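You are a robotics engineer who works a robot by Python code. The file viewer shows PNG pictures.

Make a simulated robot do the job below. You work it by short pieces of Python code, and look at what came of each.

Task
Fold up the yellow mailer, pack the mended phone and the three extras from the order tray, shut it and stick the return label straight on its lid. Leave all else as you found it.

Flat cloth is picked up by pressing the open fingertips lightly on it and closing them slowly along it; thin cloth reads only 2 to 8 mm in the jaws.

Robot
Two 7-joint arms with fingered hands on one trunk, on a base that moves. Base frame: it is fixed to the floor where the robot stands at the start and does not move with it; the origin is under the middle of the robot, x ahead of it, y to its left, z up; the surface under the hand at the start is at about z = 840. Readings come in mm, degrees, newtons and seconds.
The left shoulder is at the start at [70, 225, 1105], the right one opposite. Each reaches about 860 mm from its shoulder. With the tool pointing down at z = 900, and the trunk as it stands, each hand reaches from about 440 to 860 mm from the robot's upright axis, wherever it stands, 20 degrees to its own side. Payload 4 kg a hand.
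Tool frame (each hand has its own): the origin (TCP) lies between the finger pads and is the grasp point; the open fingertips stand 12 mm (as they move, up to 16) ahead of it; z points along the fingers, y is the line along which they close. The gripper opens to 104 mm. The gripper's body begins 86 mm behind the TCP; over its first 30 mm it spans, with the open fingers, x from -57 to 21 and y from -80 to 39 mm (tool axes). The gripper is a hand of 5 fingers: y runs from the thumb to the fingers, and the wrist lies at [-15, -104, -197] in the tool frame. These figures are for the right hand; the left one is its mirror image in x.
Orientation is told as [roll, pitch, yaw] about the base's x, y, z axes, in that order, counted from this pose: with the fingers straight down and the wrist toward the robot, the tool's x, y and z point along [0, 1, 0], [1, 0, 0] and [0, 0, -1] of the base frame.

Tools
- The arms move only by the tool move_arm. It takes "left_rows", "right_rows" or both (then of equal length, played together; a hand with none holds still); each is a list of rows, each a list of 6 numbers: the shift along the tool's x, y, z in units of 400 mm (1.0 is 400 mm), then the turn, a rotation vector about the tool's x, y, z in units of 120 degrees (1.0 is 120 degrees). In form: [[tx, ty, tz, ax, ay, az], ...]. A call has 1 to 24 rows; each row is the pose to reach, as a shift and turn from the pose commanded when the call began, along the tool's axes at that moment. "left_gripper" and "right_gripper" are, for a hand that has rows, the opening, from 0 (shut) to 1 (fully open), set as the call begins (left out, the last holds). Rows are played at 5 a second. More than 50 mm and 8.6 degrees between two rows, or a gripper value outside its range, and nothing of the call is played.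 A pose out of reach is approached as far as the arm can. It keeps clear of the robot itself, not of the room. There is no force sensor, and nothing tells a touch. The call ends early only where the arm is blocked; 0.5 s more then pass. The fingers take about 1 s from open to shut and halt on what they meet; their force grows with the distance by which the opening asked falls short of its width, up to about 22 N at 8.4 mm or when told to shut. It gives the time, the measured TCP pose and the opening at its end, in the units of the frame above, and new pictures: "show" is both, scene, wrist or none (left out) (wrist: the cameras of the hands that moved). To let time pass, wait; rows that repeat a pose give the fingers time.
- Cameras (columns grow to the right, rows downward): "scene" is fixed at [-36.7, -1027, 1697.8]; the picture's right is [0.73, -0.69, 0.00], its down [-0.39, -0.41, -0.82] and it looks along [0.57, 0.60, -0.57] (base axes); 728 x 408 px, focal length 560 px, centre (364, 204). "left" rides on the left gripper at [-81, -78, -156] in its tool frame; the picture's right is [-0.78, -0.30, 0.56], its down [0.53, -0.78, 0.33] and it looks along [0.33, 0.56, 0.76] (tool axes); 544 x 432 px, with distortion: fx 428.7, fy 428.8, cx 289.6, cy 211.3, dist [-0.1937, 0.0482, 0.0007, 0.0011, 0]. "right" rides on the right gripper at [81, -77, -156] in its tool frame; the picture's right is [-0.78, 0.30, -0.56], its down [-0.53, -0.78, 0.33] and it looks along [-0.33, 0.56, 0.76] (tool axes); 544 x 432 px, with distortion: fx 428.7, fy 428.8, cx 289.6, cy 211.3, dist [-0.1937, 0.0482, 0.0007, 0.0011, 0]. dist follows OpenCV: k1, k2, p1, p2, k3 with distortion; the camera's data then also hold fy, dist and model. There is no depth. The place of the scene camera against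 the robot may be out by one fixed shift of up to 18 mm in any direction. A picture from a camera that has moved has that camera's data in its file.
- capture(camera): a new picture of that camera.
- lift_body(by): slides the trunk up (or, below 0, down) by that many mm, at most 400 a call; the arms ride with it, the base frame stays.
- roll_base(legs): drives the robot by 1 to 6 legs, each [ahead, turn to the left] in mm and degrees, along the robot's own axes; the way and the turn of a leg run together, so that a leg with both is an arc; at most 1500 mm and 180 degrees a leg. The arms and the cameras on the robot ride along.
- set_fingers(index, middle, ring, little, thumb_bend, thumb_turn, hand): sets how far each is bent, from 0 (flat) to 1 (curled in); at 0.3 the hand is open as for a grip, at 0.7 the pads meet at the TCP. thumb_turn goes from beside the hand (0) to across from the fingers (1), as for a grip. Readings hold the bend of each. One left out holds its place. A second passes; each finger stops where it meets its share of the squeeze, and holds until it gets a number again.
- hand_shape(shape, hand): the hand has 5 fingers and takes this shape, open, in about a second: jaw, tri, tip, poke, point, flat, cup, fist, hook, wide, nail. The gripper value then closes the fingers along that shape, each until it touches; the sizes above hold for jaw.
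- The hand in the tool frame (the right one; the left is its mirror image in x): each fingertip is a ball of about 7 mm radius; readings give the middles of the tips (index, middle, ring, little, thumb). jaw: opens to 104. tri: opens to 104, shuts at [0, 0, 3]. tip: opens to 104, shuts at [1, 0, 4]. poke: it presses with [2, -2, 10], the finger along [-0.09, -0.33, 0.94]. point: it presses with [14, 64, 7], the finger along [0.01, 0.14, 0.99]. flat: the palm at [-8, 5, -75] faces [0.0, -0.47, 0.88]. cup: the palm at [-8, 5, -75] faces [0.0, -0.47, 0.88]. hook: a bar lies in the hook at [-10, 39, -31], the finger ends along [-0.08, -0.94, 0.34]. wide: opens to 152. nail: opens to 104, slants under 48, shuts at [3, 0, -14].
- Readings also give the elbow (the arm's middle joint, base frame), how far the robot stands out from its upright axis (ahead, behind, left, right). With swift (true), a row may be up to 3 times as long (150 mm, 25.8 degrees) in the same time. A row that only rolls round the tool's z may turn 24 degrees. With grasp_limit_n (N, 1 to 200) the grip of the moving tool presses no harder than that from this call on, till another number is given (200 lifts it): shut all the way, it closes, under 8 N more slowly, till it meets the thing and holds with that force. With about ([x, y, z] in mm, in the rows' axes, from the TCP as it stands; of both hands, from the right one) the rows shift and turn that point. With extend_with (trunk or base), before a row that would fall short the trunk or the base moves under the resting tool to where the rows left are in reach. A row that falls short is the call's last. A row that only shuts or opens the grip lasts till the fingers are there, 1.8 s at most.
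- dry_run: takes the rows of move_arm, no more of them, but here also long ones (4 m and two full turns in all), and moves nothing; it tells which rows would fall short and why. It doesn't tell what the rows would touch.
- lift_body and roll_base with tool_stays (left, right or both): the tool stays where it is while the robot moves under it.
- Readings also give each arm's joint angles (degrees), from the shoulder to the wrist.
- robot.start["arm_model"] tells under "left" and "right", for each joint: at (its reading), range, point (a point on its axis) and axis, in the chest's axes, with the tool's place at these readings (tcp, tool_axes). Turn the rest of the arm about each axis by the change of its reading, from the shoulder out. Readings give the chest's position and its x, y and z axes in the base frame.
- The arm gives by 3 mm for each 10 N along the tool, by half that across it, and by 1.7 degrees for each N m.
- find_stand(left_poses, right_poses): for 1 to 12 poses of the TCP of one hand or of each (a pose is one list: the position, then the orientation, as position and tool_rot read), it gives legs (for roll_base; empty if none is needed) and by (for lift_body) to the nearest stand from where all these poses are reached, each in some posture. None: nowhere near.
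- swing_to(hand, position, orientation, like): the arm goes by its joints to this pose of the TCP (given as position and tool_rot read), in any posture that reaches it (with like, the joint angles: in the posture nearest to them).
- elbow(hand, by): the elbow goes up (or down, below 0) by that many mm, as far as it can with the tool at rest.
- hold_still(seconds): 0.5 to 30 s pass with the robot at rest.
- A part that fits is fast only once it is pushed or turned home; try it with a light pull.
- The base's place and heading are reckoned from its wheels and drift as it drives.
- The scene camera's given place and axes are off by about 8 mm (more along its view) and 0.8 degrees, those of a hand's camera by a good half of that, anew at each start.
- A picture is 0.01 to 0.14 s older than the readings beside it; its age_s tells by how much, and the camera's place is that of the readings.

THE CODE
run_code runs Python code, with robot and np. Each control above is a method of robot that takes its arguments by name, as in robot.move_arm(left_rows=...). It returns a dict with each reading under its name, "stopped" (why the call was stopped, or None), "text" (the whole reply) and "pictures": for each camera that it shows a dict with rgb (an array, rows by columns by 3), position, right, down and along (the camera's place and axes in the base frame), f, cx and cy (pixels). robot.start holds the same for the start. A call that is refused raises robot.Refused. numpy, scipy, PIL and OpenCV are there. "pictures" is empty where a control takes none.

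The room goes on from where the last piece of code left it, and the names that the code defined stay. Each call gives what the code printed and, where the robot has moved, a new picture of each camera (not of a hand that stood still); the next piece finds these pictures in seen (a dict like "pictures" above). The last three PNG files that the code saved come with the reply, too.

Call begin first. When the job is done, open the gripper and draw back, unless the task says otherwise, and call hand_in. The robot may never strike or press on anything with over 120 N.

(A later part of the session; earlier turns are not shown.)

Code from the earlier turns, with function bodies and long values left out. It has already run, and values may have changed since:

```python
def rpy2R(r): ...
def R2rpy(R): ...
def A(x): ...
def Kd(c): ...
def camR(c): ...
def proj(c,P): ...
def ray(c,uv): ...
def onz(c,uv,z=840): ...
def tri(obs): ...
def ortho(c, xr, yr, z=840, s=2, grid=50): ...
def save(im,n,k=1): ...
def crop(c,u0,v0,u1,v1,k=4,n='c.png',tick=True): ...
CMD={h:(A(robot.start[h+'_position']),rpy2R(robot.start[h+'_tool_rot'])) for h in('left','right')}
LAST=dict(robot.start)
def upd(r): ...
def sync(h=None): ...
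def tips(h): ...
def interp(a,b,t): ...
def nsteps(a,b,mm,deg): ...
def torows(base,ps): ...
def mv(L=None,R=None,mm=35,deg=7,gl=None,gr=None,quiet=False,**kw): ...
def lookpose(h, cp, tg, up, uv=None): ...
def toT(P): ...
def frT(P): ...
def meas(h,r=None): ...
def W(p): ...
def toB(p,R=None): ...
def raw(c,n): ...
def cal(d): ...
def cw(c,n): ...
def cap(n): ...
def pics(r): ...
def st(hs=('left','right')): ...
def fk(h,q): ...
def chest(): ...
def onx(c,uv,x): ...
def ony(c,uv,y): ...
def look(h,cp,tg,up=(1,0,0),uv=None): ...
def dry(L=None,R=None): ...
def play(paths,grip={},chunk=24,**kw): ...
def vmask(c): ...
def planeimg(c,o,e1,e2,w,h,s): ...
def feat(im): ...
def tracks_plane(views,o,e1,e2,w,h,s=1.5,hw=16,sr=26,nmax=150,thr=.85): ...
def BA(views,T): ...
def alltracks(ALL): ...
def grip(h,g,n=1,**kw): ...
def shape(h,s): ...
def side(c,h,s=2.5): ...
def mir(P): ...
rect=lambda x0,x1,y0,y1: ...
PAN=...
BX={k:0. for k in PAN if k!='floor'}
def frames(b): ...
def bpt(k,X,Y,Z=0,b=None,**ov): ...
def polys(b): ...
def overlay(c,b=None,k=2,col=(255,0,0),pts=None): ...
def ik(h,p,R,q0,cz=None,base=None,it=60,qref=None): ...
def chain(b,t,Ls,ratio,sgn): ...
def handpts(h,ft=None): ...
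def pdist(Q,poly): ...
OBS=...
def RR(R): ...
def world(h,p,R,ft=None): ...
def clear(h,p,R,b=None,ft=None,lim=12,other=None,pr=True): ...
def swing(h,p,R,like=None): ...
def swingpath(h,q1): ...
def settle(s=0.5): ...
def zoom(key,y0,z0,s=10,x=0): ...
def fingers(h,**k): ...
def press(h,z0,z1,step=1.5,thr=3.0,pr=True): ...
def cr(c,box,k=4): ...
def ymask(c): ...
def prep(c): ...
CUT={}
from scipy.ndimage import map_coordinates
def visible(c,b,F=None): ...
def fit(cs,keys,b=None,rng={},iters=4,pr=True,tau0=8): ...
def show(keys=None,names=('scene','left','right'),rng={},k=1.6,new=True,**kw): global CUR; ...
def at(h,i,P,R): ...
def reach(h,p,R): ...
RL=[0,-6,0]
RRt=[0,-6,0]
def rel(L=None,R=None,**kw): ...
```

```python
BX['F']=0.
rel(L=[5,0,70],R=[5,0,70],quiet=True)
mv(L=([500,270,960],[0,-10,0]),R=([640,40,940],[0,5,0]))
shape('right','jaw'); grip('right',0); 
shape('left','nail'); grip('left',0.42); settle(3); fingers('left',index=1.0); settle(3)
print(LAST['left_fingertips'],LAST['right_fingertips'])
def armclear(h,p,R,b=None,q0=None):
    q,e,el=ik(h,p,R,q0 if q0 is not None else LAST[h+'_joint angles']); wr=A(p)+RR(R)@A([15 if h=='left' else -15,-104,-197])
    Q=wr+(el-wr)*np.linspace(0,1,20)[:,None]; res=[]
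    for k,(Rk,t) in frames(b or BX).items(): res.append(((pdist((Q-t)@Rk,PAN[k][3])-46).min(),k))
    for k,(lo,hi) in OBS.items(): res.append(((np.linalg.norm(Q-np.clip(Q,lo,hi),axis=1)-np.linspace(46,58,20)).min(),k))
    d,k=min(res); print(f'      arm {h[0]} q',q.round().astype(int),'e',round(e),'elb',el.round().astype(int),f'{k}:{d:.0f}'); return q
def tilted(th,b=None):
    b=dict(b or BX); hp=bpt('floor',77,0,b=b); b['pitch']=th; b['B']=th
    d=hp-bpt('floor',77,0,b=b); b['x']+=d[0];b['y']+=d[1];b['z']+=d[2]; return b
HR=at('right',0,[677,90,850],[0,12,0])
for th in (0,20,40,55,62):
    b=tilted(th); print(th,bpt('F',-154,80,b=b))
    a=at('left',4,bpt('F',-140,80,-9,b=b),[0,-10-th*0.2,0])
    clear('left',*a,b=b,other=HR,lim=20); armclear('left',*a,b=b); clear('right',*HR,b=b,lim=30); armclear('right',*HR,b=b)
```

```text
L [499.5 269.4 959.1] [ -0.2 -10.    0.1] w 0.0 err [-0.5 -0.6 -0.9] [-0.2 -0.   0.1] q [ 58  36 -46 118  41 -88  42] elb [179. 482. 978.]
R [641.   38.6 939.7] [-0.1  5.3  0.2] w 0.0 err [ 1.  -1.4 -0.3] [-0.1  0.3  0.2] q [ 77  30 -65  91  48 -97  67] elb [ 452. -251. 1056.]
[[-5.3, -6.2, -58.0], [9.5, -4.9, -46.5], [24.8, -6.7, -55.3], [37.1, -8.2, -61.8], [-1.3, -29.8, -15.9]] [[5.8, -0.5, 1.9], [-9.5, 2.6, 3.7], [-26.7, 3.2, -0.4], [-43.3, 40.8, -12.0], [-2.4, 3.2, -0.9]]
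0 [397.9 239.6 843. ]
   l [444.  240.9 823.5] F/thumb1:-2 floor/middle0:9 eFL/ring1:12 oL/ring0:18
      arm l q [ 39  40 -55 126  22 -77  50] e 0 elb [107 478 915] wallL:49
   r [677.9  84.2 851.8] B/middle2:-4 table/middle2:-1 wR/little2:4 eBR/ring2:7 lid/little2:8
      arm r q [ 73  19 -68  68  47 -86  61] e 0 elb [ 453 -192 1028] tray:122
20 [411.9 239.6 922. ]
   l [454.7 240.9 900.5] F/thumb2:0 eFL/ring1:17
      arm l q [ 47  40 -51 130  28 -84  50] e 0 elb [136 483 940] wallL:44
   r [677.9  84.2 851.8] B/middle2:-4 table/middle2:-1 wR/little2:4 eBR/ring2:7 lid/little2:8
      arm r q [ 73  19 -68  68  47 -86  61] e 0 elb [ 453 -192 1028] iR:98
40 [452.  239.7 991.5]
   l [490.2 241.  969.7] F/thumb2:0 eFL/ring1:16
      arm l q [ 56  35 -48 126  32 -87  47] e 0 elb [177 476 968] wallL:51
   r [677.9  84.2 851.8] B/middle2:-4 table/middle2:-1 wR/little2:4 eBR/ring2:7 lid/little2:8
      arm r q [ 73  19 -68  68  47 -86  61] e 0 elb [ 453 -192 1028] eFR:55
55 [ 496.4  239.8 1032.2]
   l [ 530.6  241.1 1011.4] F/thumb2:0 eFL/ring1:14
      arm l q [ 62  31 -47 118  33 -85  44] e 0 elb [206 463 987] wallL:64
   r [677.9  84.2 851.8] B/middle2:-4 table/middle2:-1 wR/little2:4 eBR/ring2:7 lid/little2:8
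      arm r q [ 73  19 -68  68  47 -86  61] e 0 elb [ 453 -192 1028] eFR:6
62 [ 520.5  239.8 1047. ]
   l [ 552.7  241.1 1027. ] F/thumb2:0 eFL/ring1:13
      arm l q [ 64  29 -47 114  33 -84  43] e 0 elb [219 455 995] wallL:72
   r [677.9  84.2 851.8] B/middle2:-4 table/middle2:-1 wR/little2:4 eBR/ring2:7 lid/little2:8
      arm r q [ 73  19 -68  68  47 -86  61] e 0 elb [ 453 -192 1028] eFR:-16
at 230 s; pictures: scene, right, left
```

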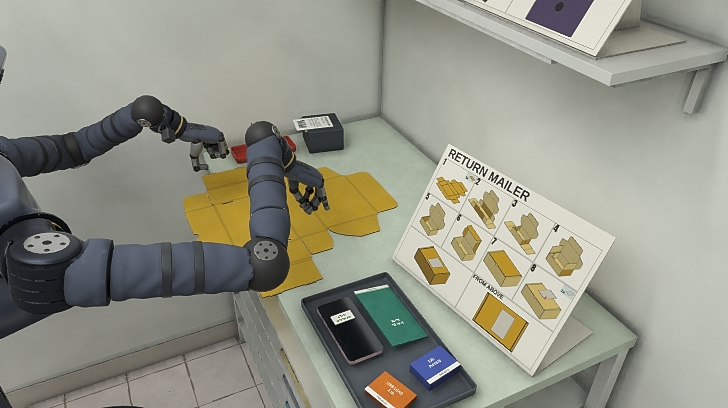

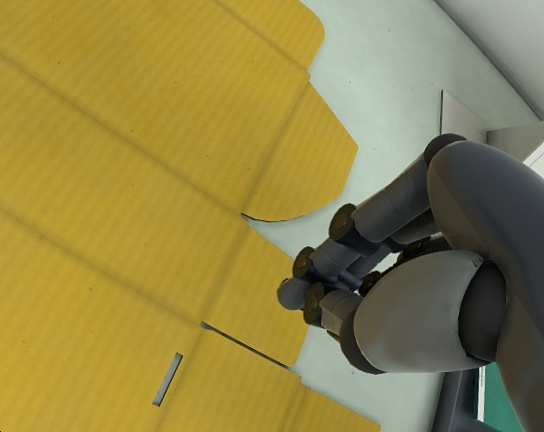

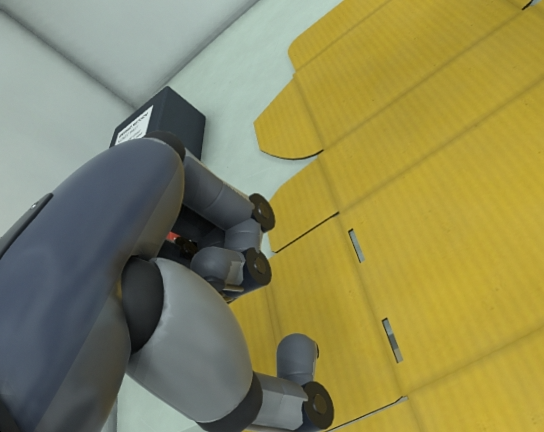

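```python
ELB=510
mv(R=([677,95,868],[0,10,0]),mm=20)
r=upd(robot.elbow(hand='right',by=40))
press('right',858,846,thr=4); print(tips('right'))
RLt=[0,-20,0]
a0=at('left',4,[375,210,880],RLt); a1=at('left',4,[375,210,826],RLt); a2=at('left',4,[410,210,826],RLt)
for a in(a0,a1,a2): clear('left',*a,lim=25); armclear('left',*a)
mv(L=[at('left',4,[400,220,950],RLt),a0],mm=25)
mv(L=a1,mm=15)
show()
```

```text
R [677.3  94.1 868.5] [-0.2 10.2  0.2] w 0.0 err [ 0.3 -0.9  0.5] [-0.2  0.2  0.2] q [ 74  18 -68  69  46 -88  61] elb [ 454. -185. 1032.]
858.0:-1.0 856.5:1.0 855.0:-0.9 853.5:0.9 852.0:2.2 850.5:2.9 849.0:4.2 
R [676.8  96.  853.2] [0.1 9.8 0.2] w 0.0 err [-0.2  1.   4.2] [ 0.1 -0.2  0.2] q [ 82  20 -83  68  56 -80  67] elb [ 462. -192. 1064.]
[[675.4 101.7 851.3]
 [679.8  85.1 850.7]
 [680.1  69.3 853. ]
 [719.2  52.8 858. ]
 [681.2  93.7 852.9]]
   l [408.4 211.3 875.3] 
      arm l q [ 38  41 -57 140  11 -84  56] e 0 elb [105 479 909] wallL:48
   l [408.4 211.3 821.3] F/middle1:-2
      arm l q [ 30  42 -59 136   2 -75  57] e 0 elb [ 74 474 890] wallL:53
   l [443.4 211.3 821.3] F/middle1:-2 floor/middle0:14 eFL/little1:24
      arm l q [ 34  38 -58 130   5 -73  55] e 0 elb [ 97 465 889] wallL:62
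L [409.  212.4 874.4] [ -0.1 -19.8   0.1] w 34.8 err [ 0.5  1.1 -0.9] [-0.1  0.2  0.1] q [ 39  41 -57 140  11 -84  57] elb [106. 480. 911.]
L [407.7 211.5 822.2] [ -0.1 -19.7   0.1] w 34.8 err [-0.8  0.2  0.9] [-0.1  0.3  0.1] q [ 32  42 -60 136   2 -76  58] elb [ 79. 477. 893.]
at 246 s; pictures: scene, right, left, a.png
```

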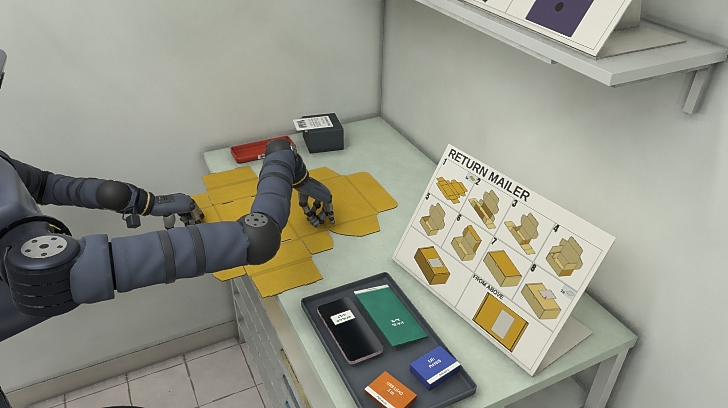

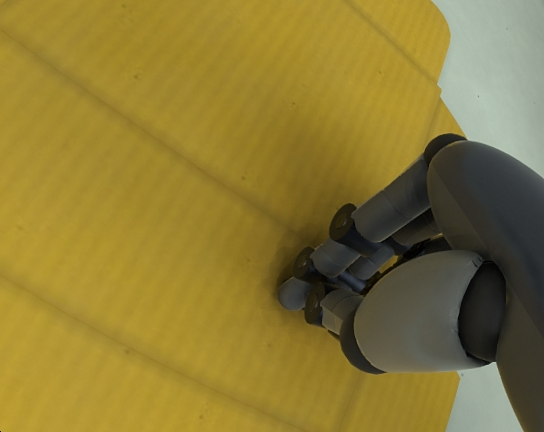

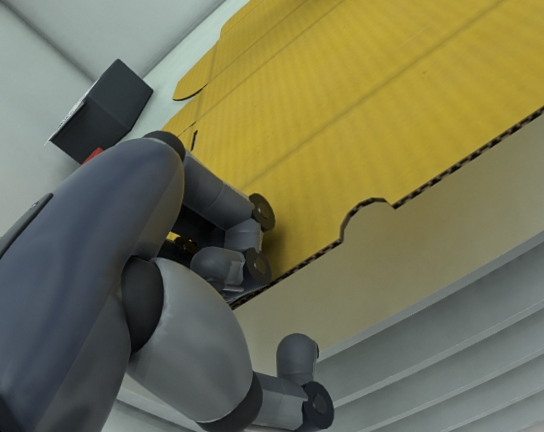

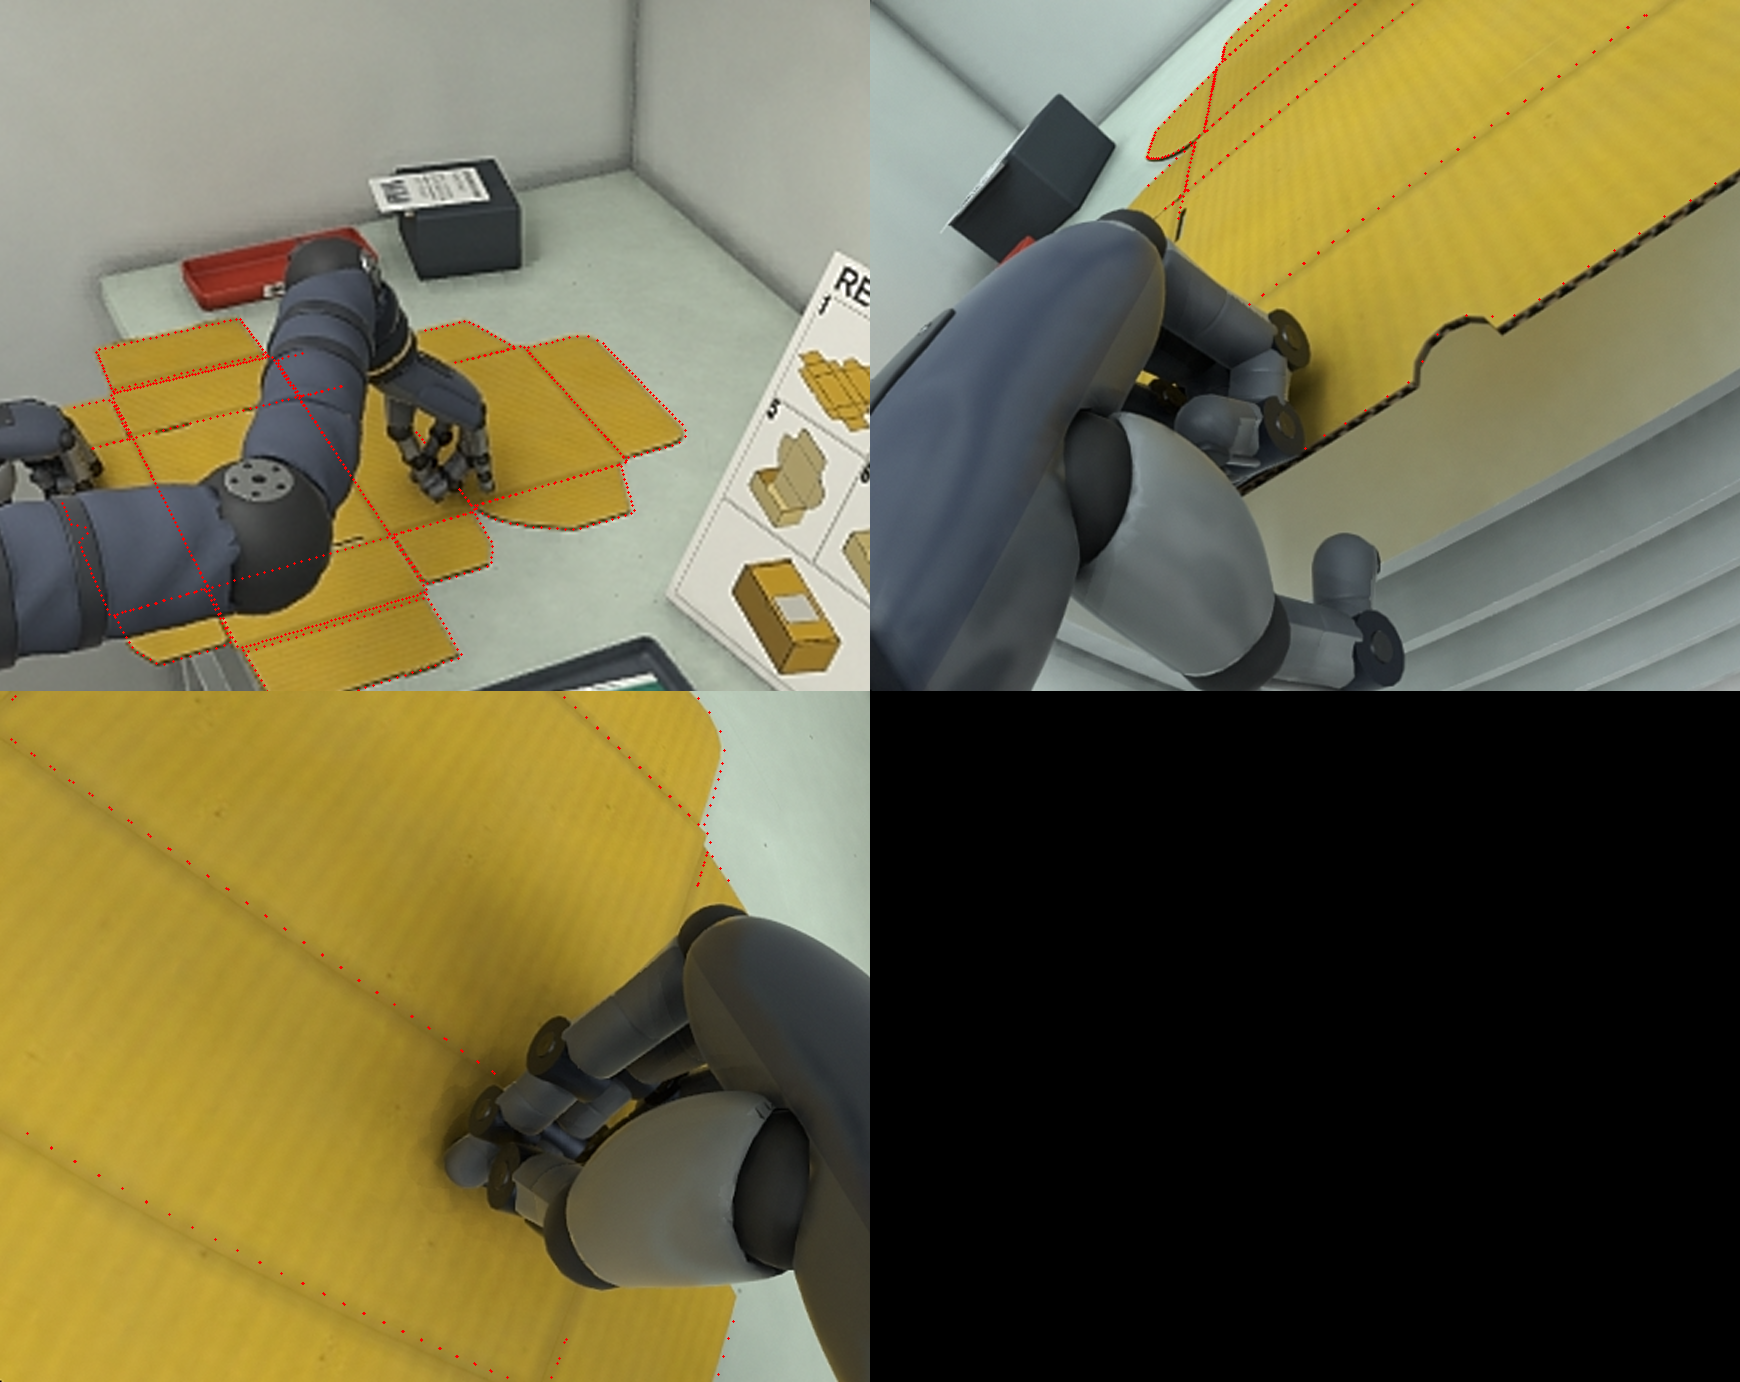

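```python
B0=dict(BX)
mv(L=[at('left',4,[380,210,830],RLt),at('left',4,[411,210,830],RLt)],mm=8,quiet=True)
def tiltpose(th): return at('left',4,bpt('F',-140,50,-9,b=tilted(th,B0)),[0,-20-th*0.1,0])
mv(L=[tiltpose(t) for t in np.arange(0,18.1,2)],mm=10); settle()
BX.update(tilted(18,B0))
CUR={n:cap(n) for n in('scene','left','right')}
show(new=False)
```

```text
L [454.6 211.6 896.3] [ -0.1 -22.    0.1] w 35.0 err [ 1.2  0.7 -1.5] [-0.1 -0.2  0.1] q [ 44  37 -56 133  14 -82  55] elb [138. 469. 916.]
at 252 s; pictures: scene, left, a.png
```

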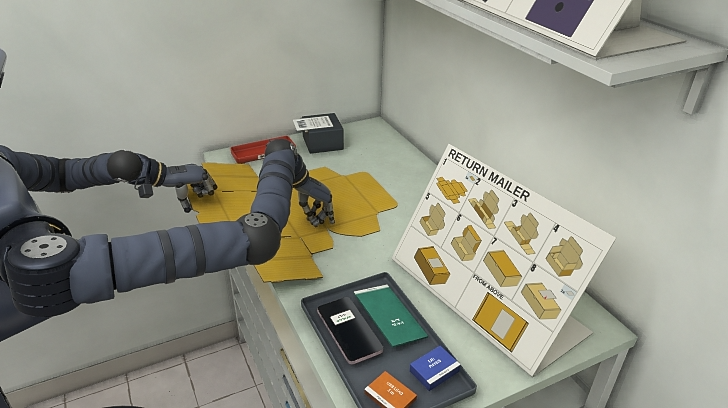

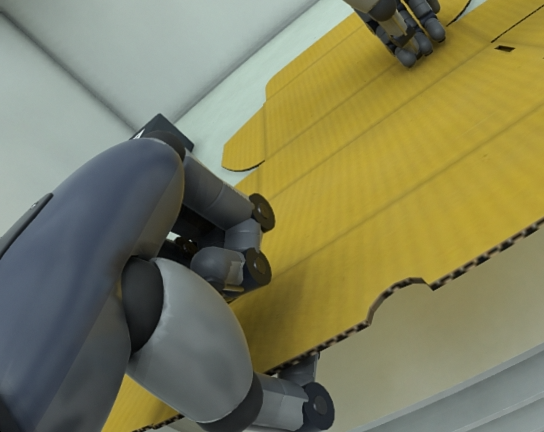

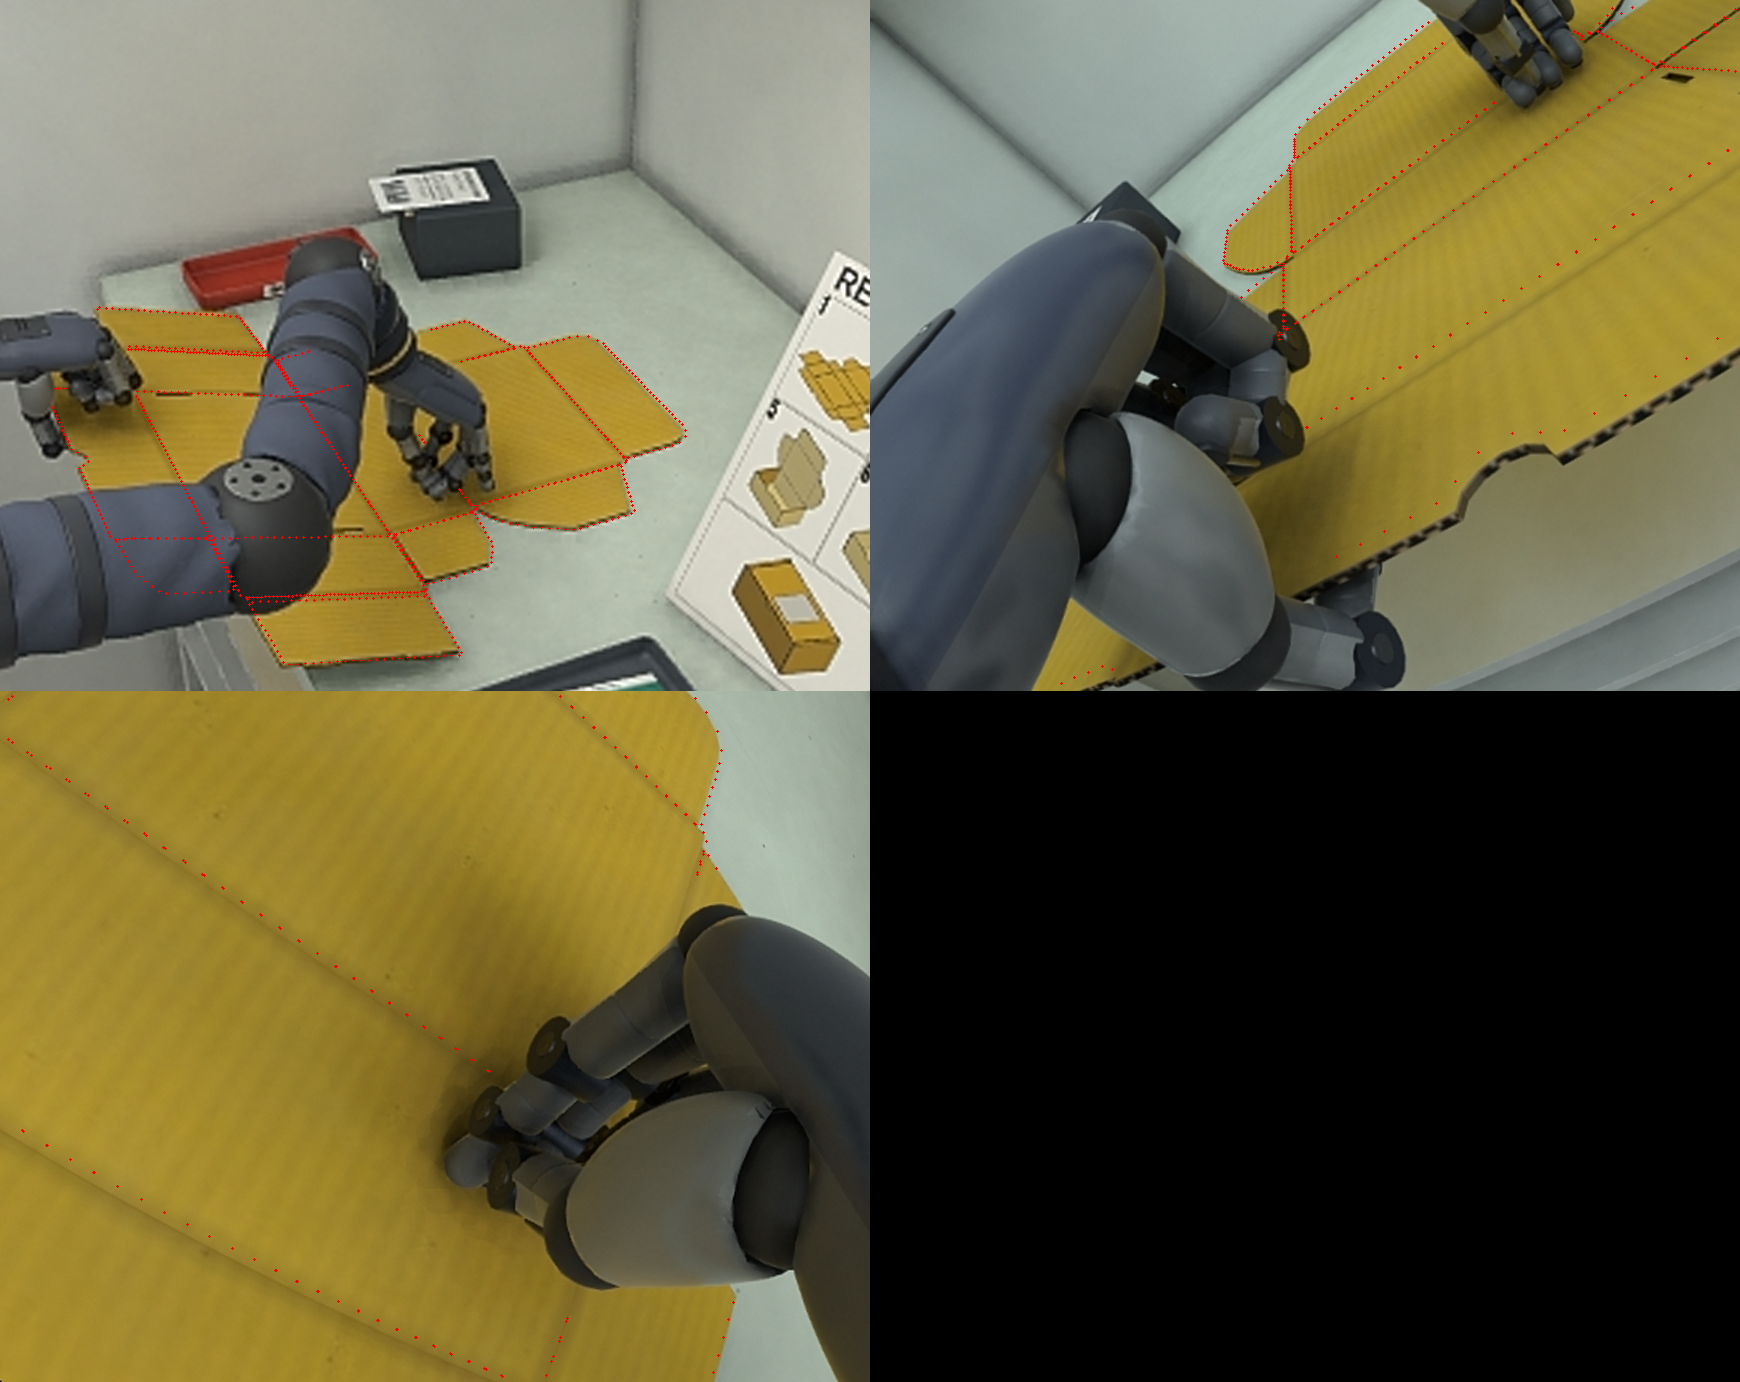

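```python
def fitt(keys,th0):
    pass
mv(L=[tiltpose(t) for t in np.arange(20,52.1,2)],mm=10); settle()
BX.update(tilted(50,B0),F=4)
show()
st()
```

```text
L [ 520.5  210.9 1008.4] [  0.1 -25.1  -0.1] w 35.5 err [-1.  -0.3 -0.9] [ 0.1  0.1 -0.1] q [ 61  28 -49 122  26 -87  48] elb [215. 451. 968.]
L [ 520.6  210.9 1008.3] [  0.1 -25.1  -0.1] w 35.5 err [-0.9 -0.2 -1. ] [ 0.1  0.1 -0.1] q [ 61  28 -49 122  26 -87  48] elb [215. 451. 968.]
R [677.3  97.1 855.6] [0.2 9.7 0.2] w 0.0 err [0.3 2.1 6.6] [ 0.2 -0.3  0.2] q [ 82  20 -83  68  57 -80  67] elb [ 462. -192. 1064.]
at 258 s; pictures: scene, left, a.png
```

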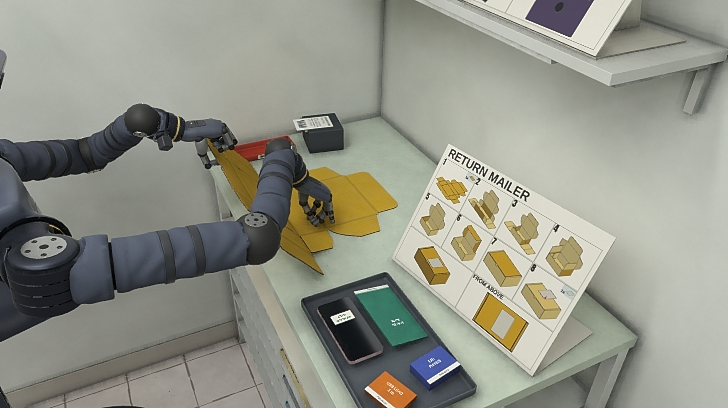

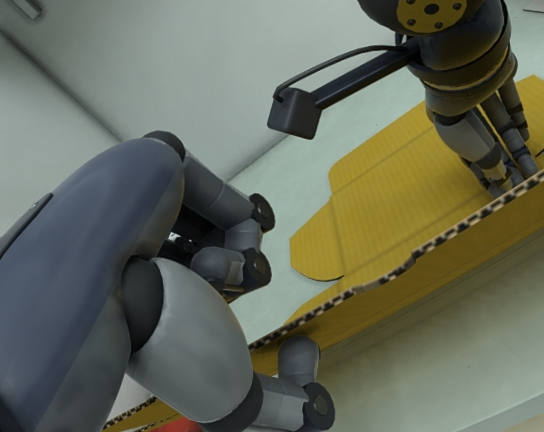

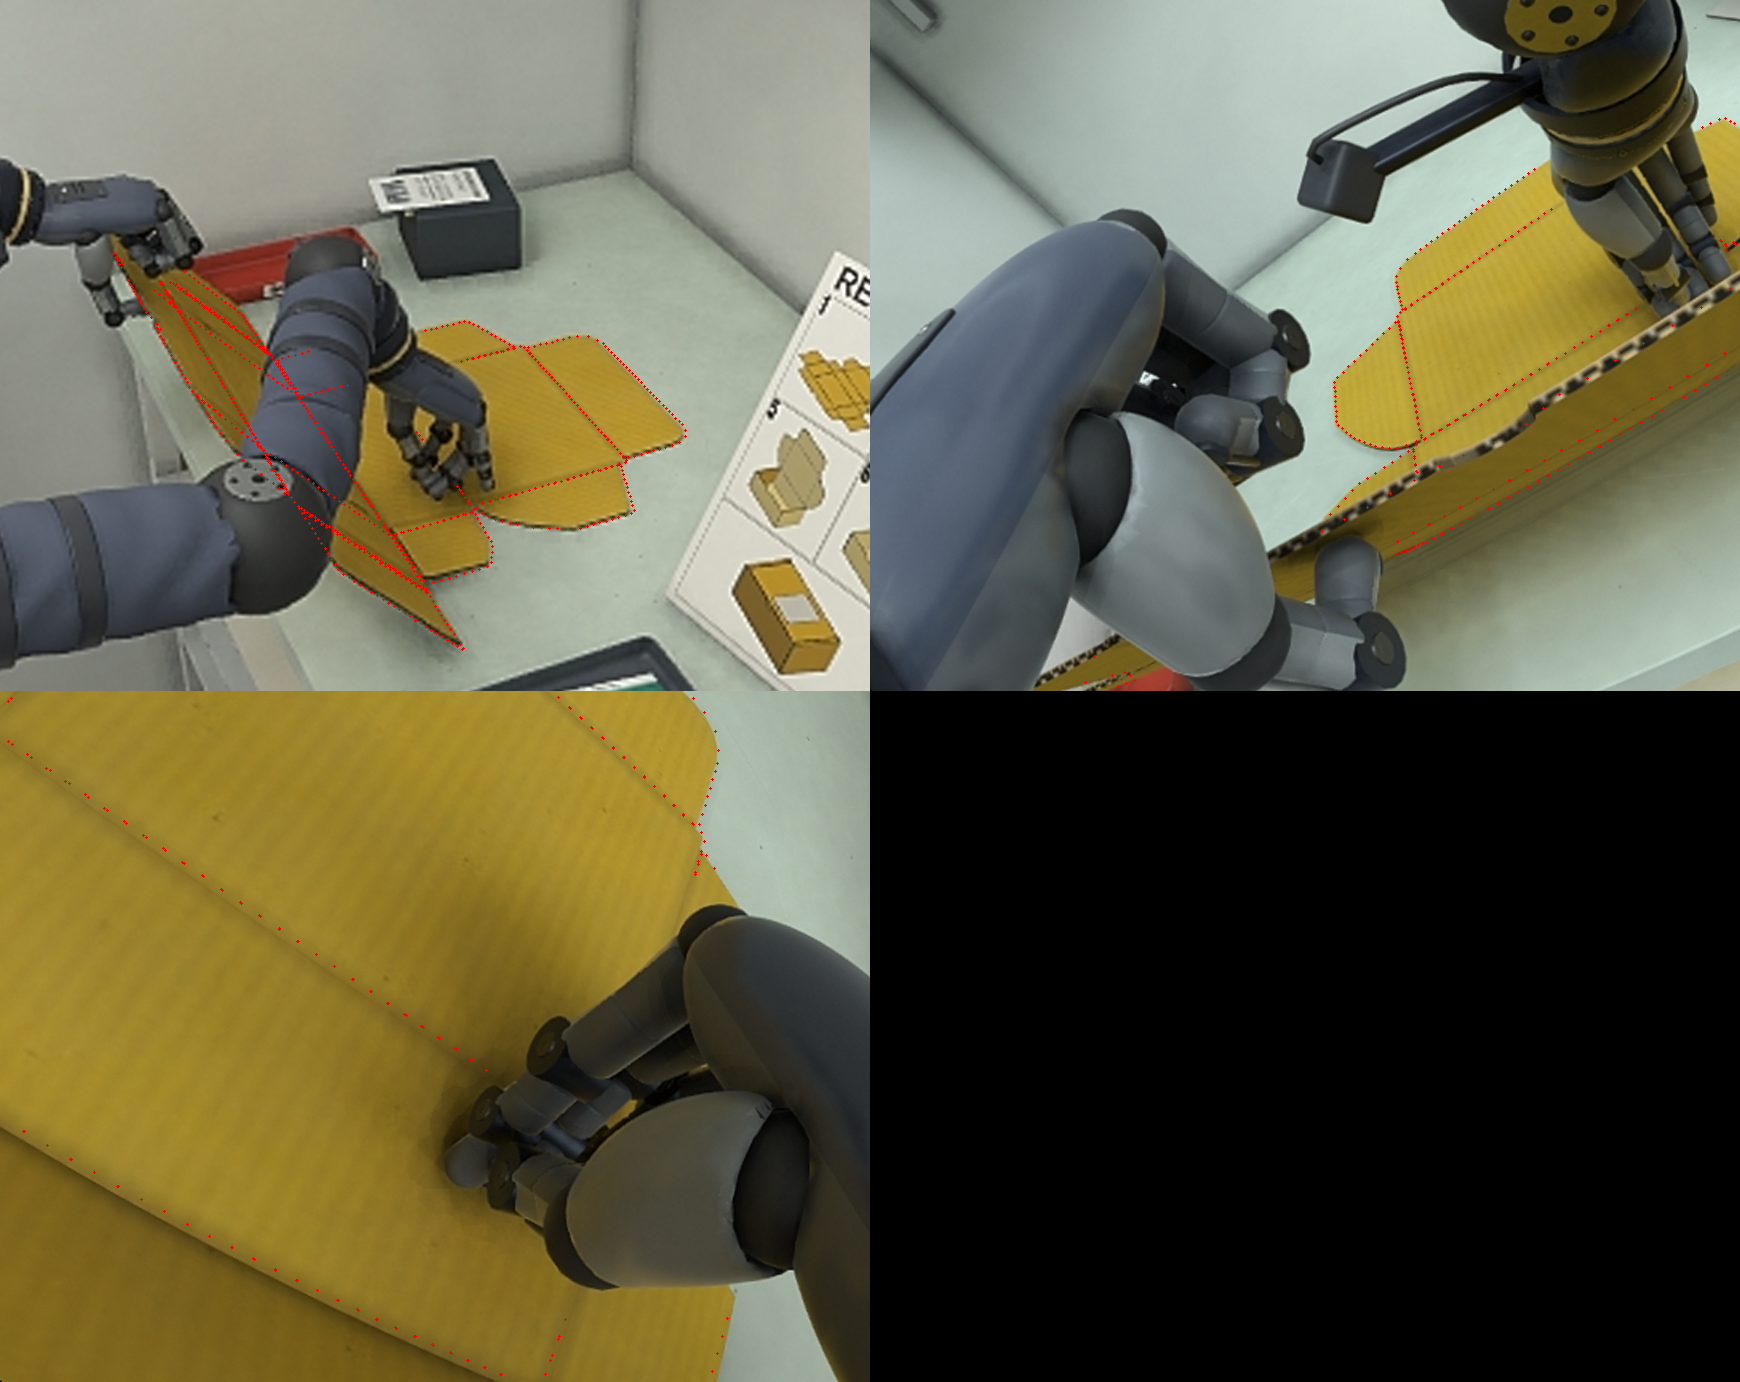

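```python
armclear('right',*meas('right'),b=dict(tilted(57,B0),F=4)); clear('left',*tiltpose(58),b=dict(tilted(57,B0),F=4),other=meas('right'),lim=30)
mv(L=[tiltpose(t) for t in (54,56,58)],mm=10); settle(2)
ims=[cap('scene')['rgb'][80:330,130:430]]
for t0,t1 in((56,44),(42,32),(30,20)):
    mv(L=[tiltpose(t) for t in np.arange(t0,t1-.1,-2)],mm=10,quiet=True); settle(); ims.append(cap('scene')['rgb'][80:330,130:430])
save(np.vstack([np.hstack(ims[:2]),np.hstack(ims[2:])]),'a.png',2.5)
```

```text
arm r q [ 82  20 -83  68  57 -80  67] e 0 elb [ 459 -192 1064] eFR:6
   l [ 539.6  211.2 1023.4] F/thumb2:1 eFL/little1:28 OTHER(-20)cam/middle0:29
L [ 538.5  211.3 1023.9] [ -0.3 -25.7  -0. ] w 35.5 err [-1.1  0.1  0.5] [-0.3  0.1 -0.1] q [ 63  27 -49 118  27 -86  47] elb [223. 448. 982.]
at 268 s; pictures: scene, left, a.png
```

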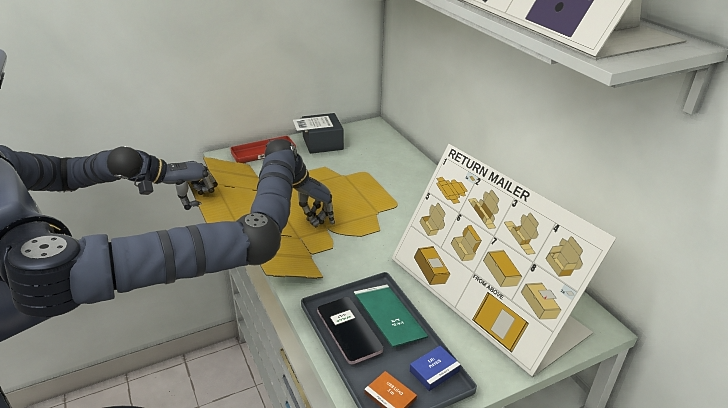

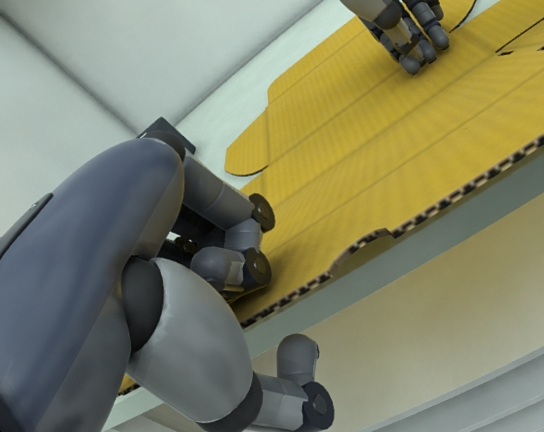

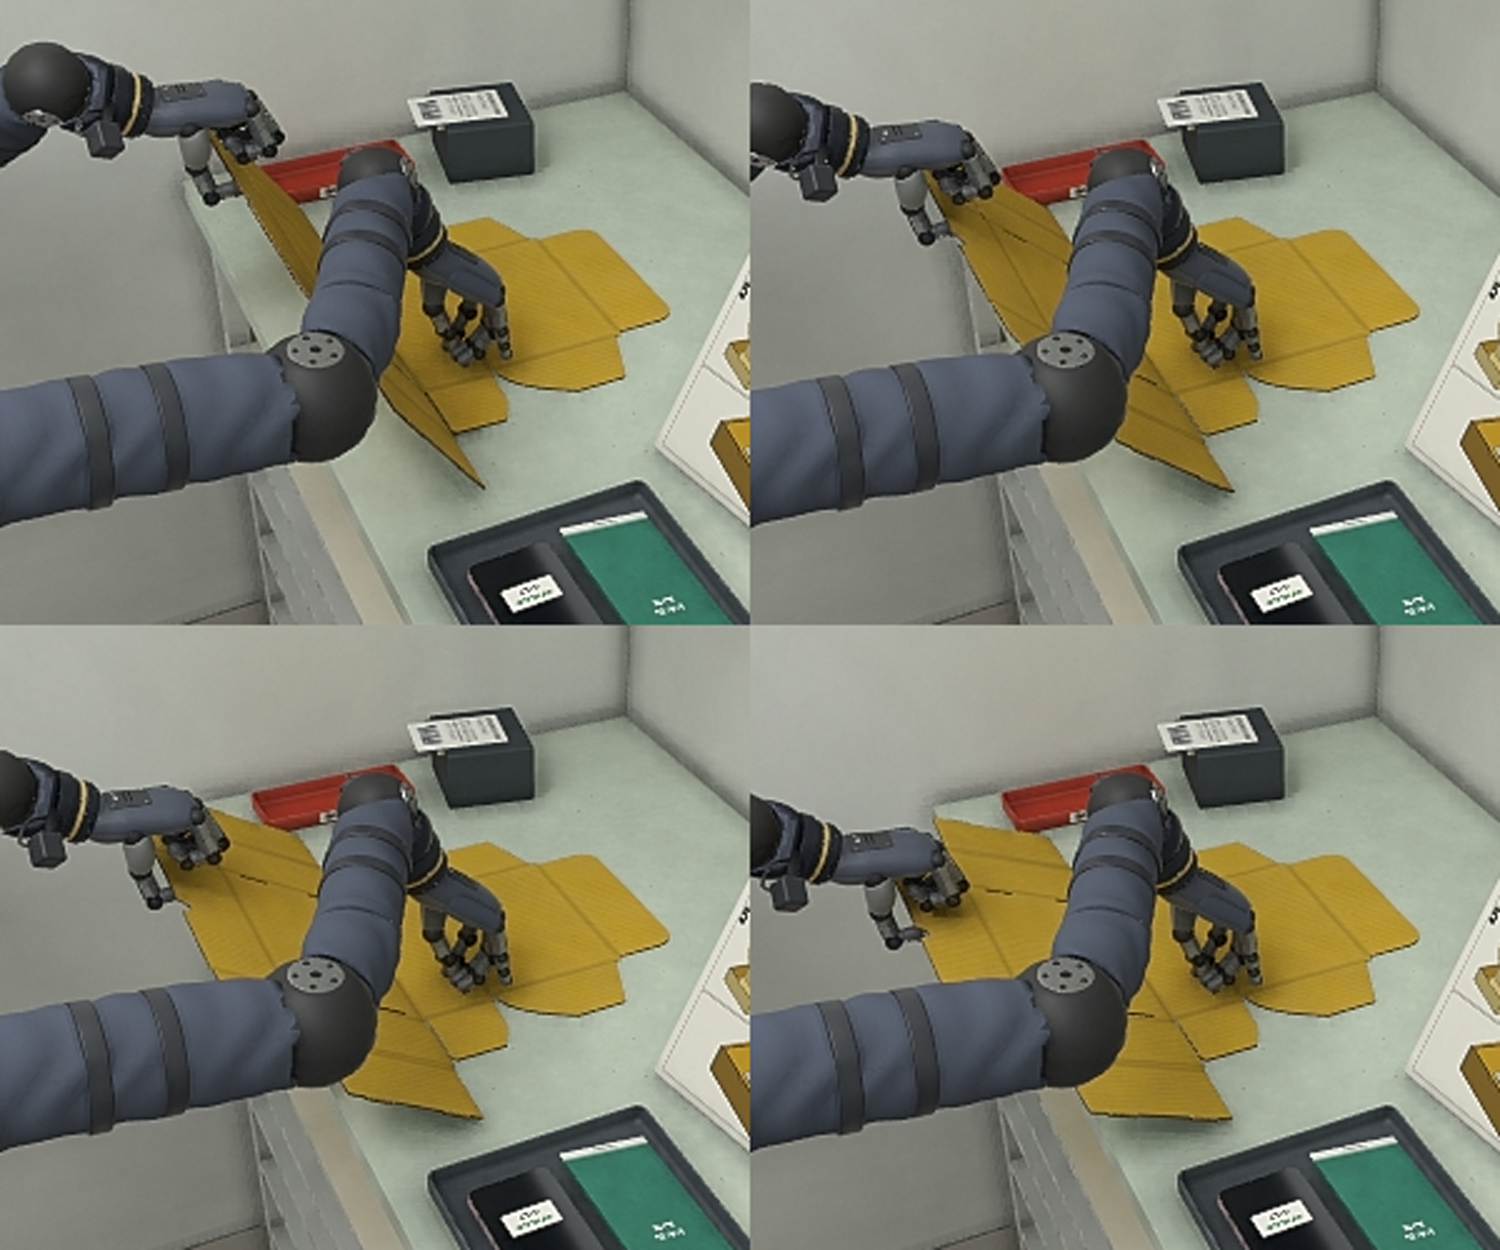

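```python
rel(L=[0,0,8],mm=5,quiet=True); rel(L=[-45,0,35],mm=8,quiet=True); rel(L=[10,10,70],mm=15); settle(1)
CUR={n:cap(n) for n in('scene','left')}
cs=[prep(c) for c in CUR.values()]
def score(b,cs,tau=2.5):
    t=0;F=frames(b)
    for c in cs:
        vis=visible(c,b,F); Q=np.vstack([F[k][1]+CUT[k][vis[k],:3]@F[k][0].T for k in PAN]); w=np.concatenate([np.where(CUT[k][vis[k],3]>0,.3,1) for k in PAN])
        uv=proj(c,Q); d=map_coordinates(c['dt'],[uv[:,1],uv[:,0]],order=1,mode='nearest'); t+=(w*(d*d/(d*d+tau*tau)-.6)).sum()
    return t
sc=[(score(dict(tilted(t,B0),F=1),cs),t) for t in range(15,40,1)]; th=min(sc)[1]; print(th)
BX.update(tilted(th,B0),F=1); show(['F'],new=False)
```

```text
L [ 418.7  221.2 1017.7] [ -0.  -21.9   0. ] w 34.9 err [-2.   0.5 -1.1] [-0.   0.1  0. ] q [  59   34  -43  140   35 -101   53] elb [184. 475. 974.]
24
fit {'F': 0.5}
at 275 s; pictures: scene, left, a.png
```

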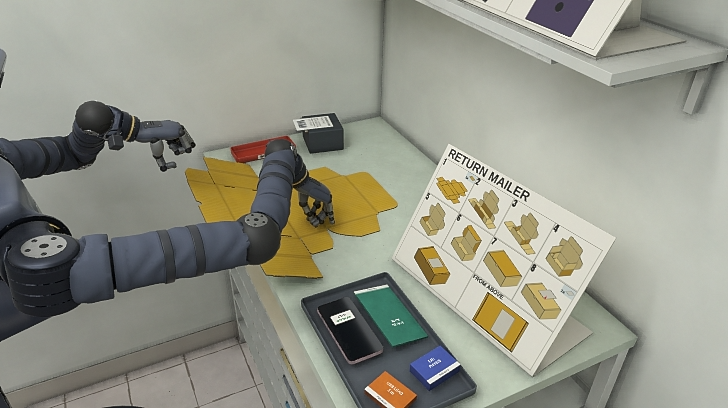

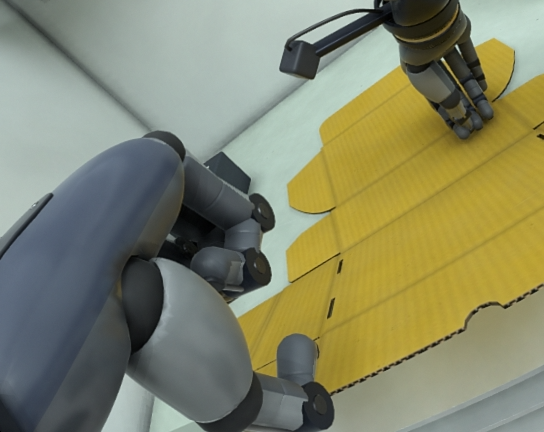

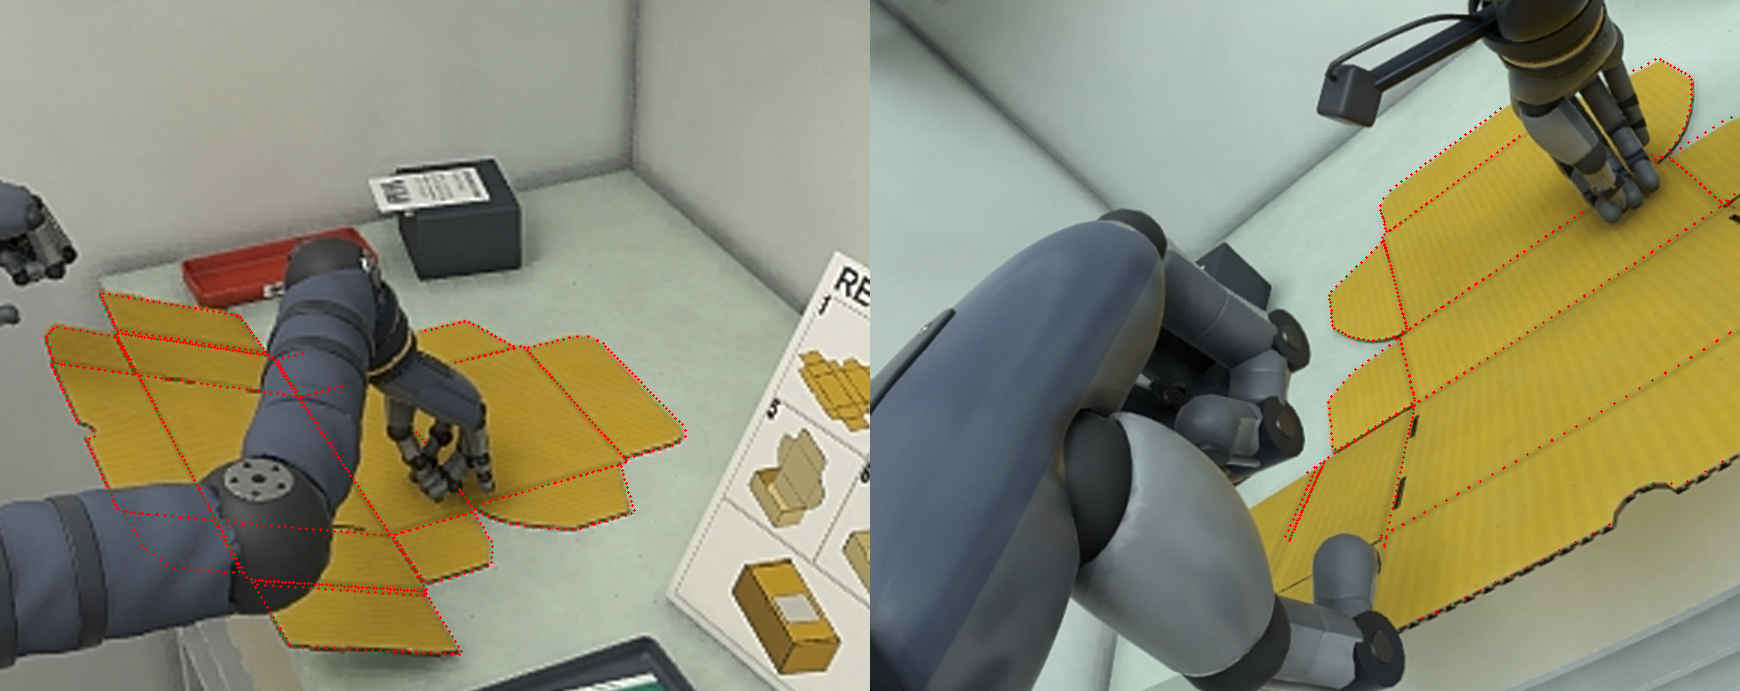

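```python
b=dict(B0,B=24,F=0)
HR=at('right',0,[592,115,851],[0,0,55])
def Fpose(th,r=62,Y=85):
    pit=np.interp(th,[0,60,90,140],[-20,-15,-5,5])
    return at('left',4,bpt('F',-77-r,Y,-9,b=dict(BX,pitch=0,x=B0['x'],z=843,F=th)),[0,pit,0])
for th in (0,30,60,90,110,125,140):
    bb=dict(b,F=th); print(th); a=Fpose(th)
    clear('left',*a,b=bb,other=HR,lim=20); clear('right',*HR,b=bb,lim=20)
    if th in(0,90,140): armclear('left',*a,b=bb); armclear('right',*HR,b=bb)
```

```text
0
   l [446.6 245.7 829.9] F/thumb1:-0 eFL/ring1:14 floor/middle0:19
   r [597.3 112.6 853.1] floor/middle2:-1 B/little2:1 table/middle2:1
      arm l q [ 33  43 -53 130  11 -69  53] e 1 elb [ 78 483 903] wallL:44
      arm r q [ 79  34 -84  92  66 -56  24] e 0 elb [ 449 -275 1053] tray:138
30
   l [450.2 245.7 860.6] F/thumb2:0 eFL/ring1:17
   r [597.3 112.6 853.1] floor/middle2:-1 B/little2:1 table/middle2:1
60
   l [469.3 245.8 885.1] F/thumb2:0 eFL/ring1:13
   r [597.3 112.6 853.1] floor/middle2:-1 B/little2:1 table/middle2:1
90
   l [497.3 245.8 892.3] F/thumb2:0 eFL/ring1:11
   r [597.3 112.6 853.1] floor/middle2:-1 B/little2:1 table/middle2:1
      arm l q [ 53  32 -50 115  37 -87  42] e 0 elb [180 460 944] wallL:67
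      arm r q [ 79  34 -84  92  66 -56  24] e 0 elb [ 449 -275 1053] eFR:105
110
   l [518.1 245.9 889.5] F/thumb2:0 eFL/ring1:11
   r [597.3 112.6 853.1] floor/middle2:-1 B/little2:1 table/middle2:1
125
   l [532.7 245.9 882.5] F/thumb2:0 eFL/ring1:13 OTHER(-20)cam/cam:13
   r [597.3 112.6 853.1] floor/middle2:-1 B/little2:1 table/middle2:1
140
   l [545.4 245.9 871.8] F/thumb2:0 OTHER(-20)cam/cam:9 eFL/ring1:15
   r [597.3 112.6 853.1] floor/middle2:-1 B/little2:1 table/middle2:1
      arm l q [ 59  24 -52  96  43 -88  35] e 0 elb [225 429 961] wallL:98
      arm r q [ 79  34 -84  92  66 -56  24] e 0 elb [ 449 -275 1053] F:114
at 275 s; pictures: none, as the robot has not moved
```

```python
rel(R=[0,0,12],mm=4,quiet=True); rel(R=[-10,0,90],mm=15,quiet=True); fingers('right',little=0.8); settle(1.5)
mv(R=([590,105,960],[0,0,55]))
print(LAST['right_fingertips'])
show()
```

```text
R [589.2 106.1 960.3] [-0.3 -0.2 54.7] w 0.0 err [-0.8  1.1  0.3] [-0.  -0.4 -0.3] q [ 85  35 -74  96  73 -69  23] elb [ 453. -281. 1088.]
[[5.7, -1.1, 2.1], [-12.1, 3.4, 2.7], [-26.7, 3.2, -0.4], [-34.8, -9.8, -28.3], [-2.3, 4.4, -0.5]]
at 282 s; pictures: scene, right, a.png
```

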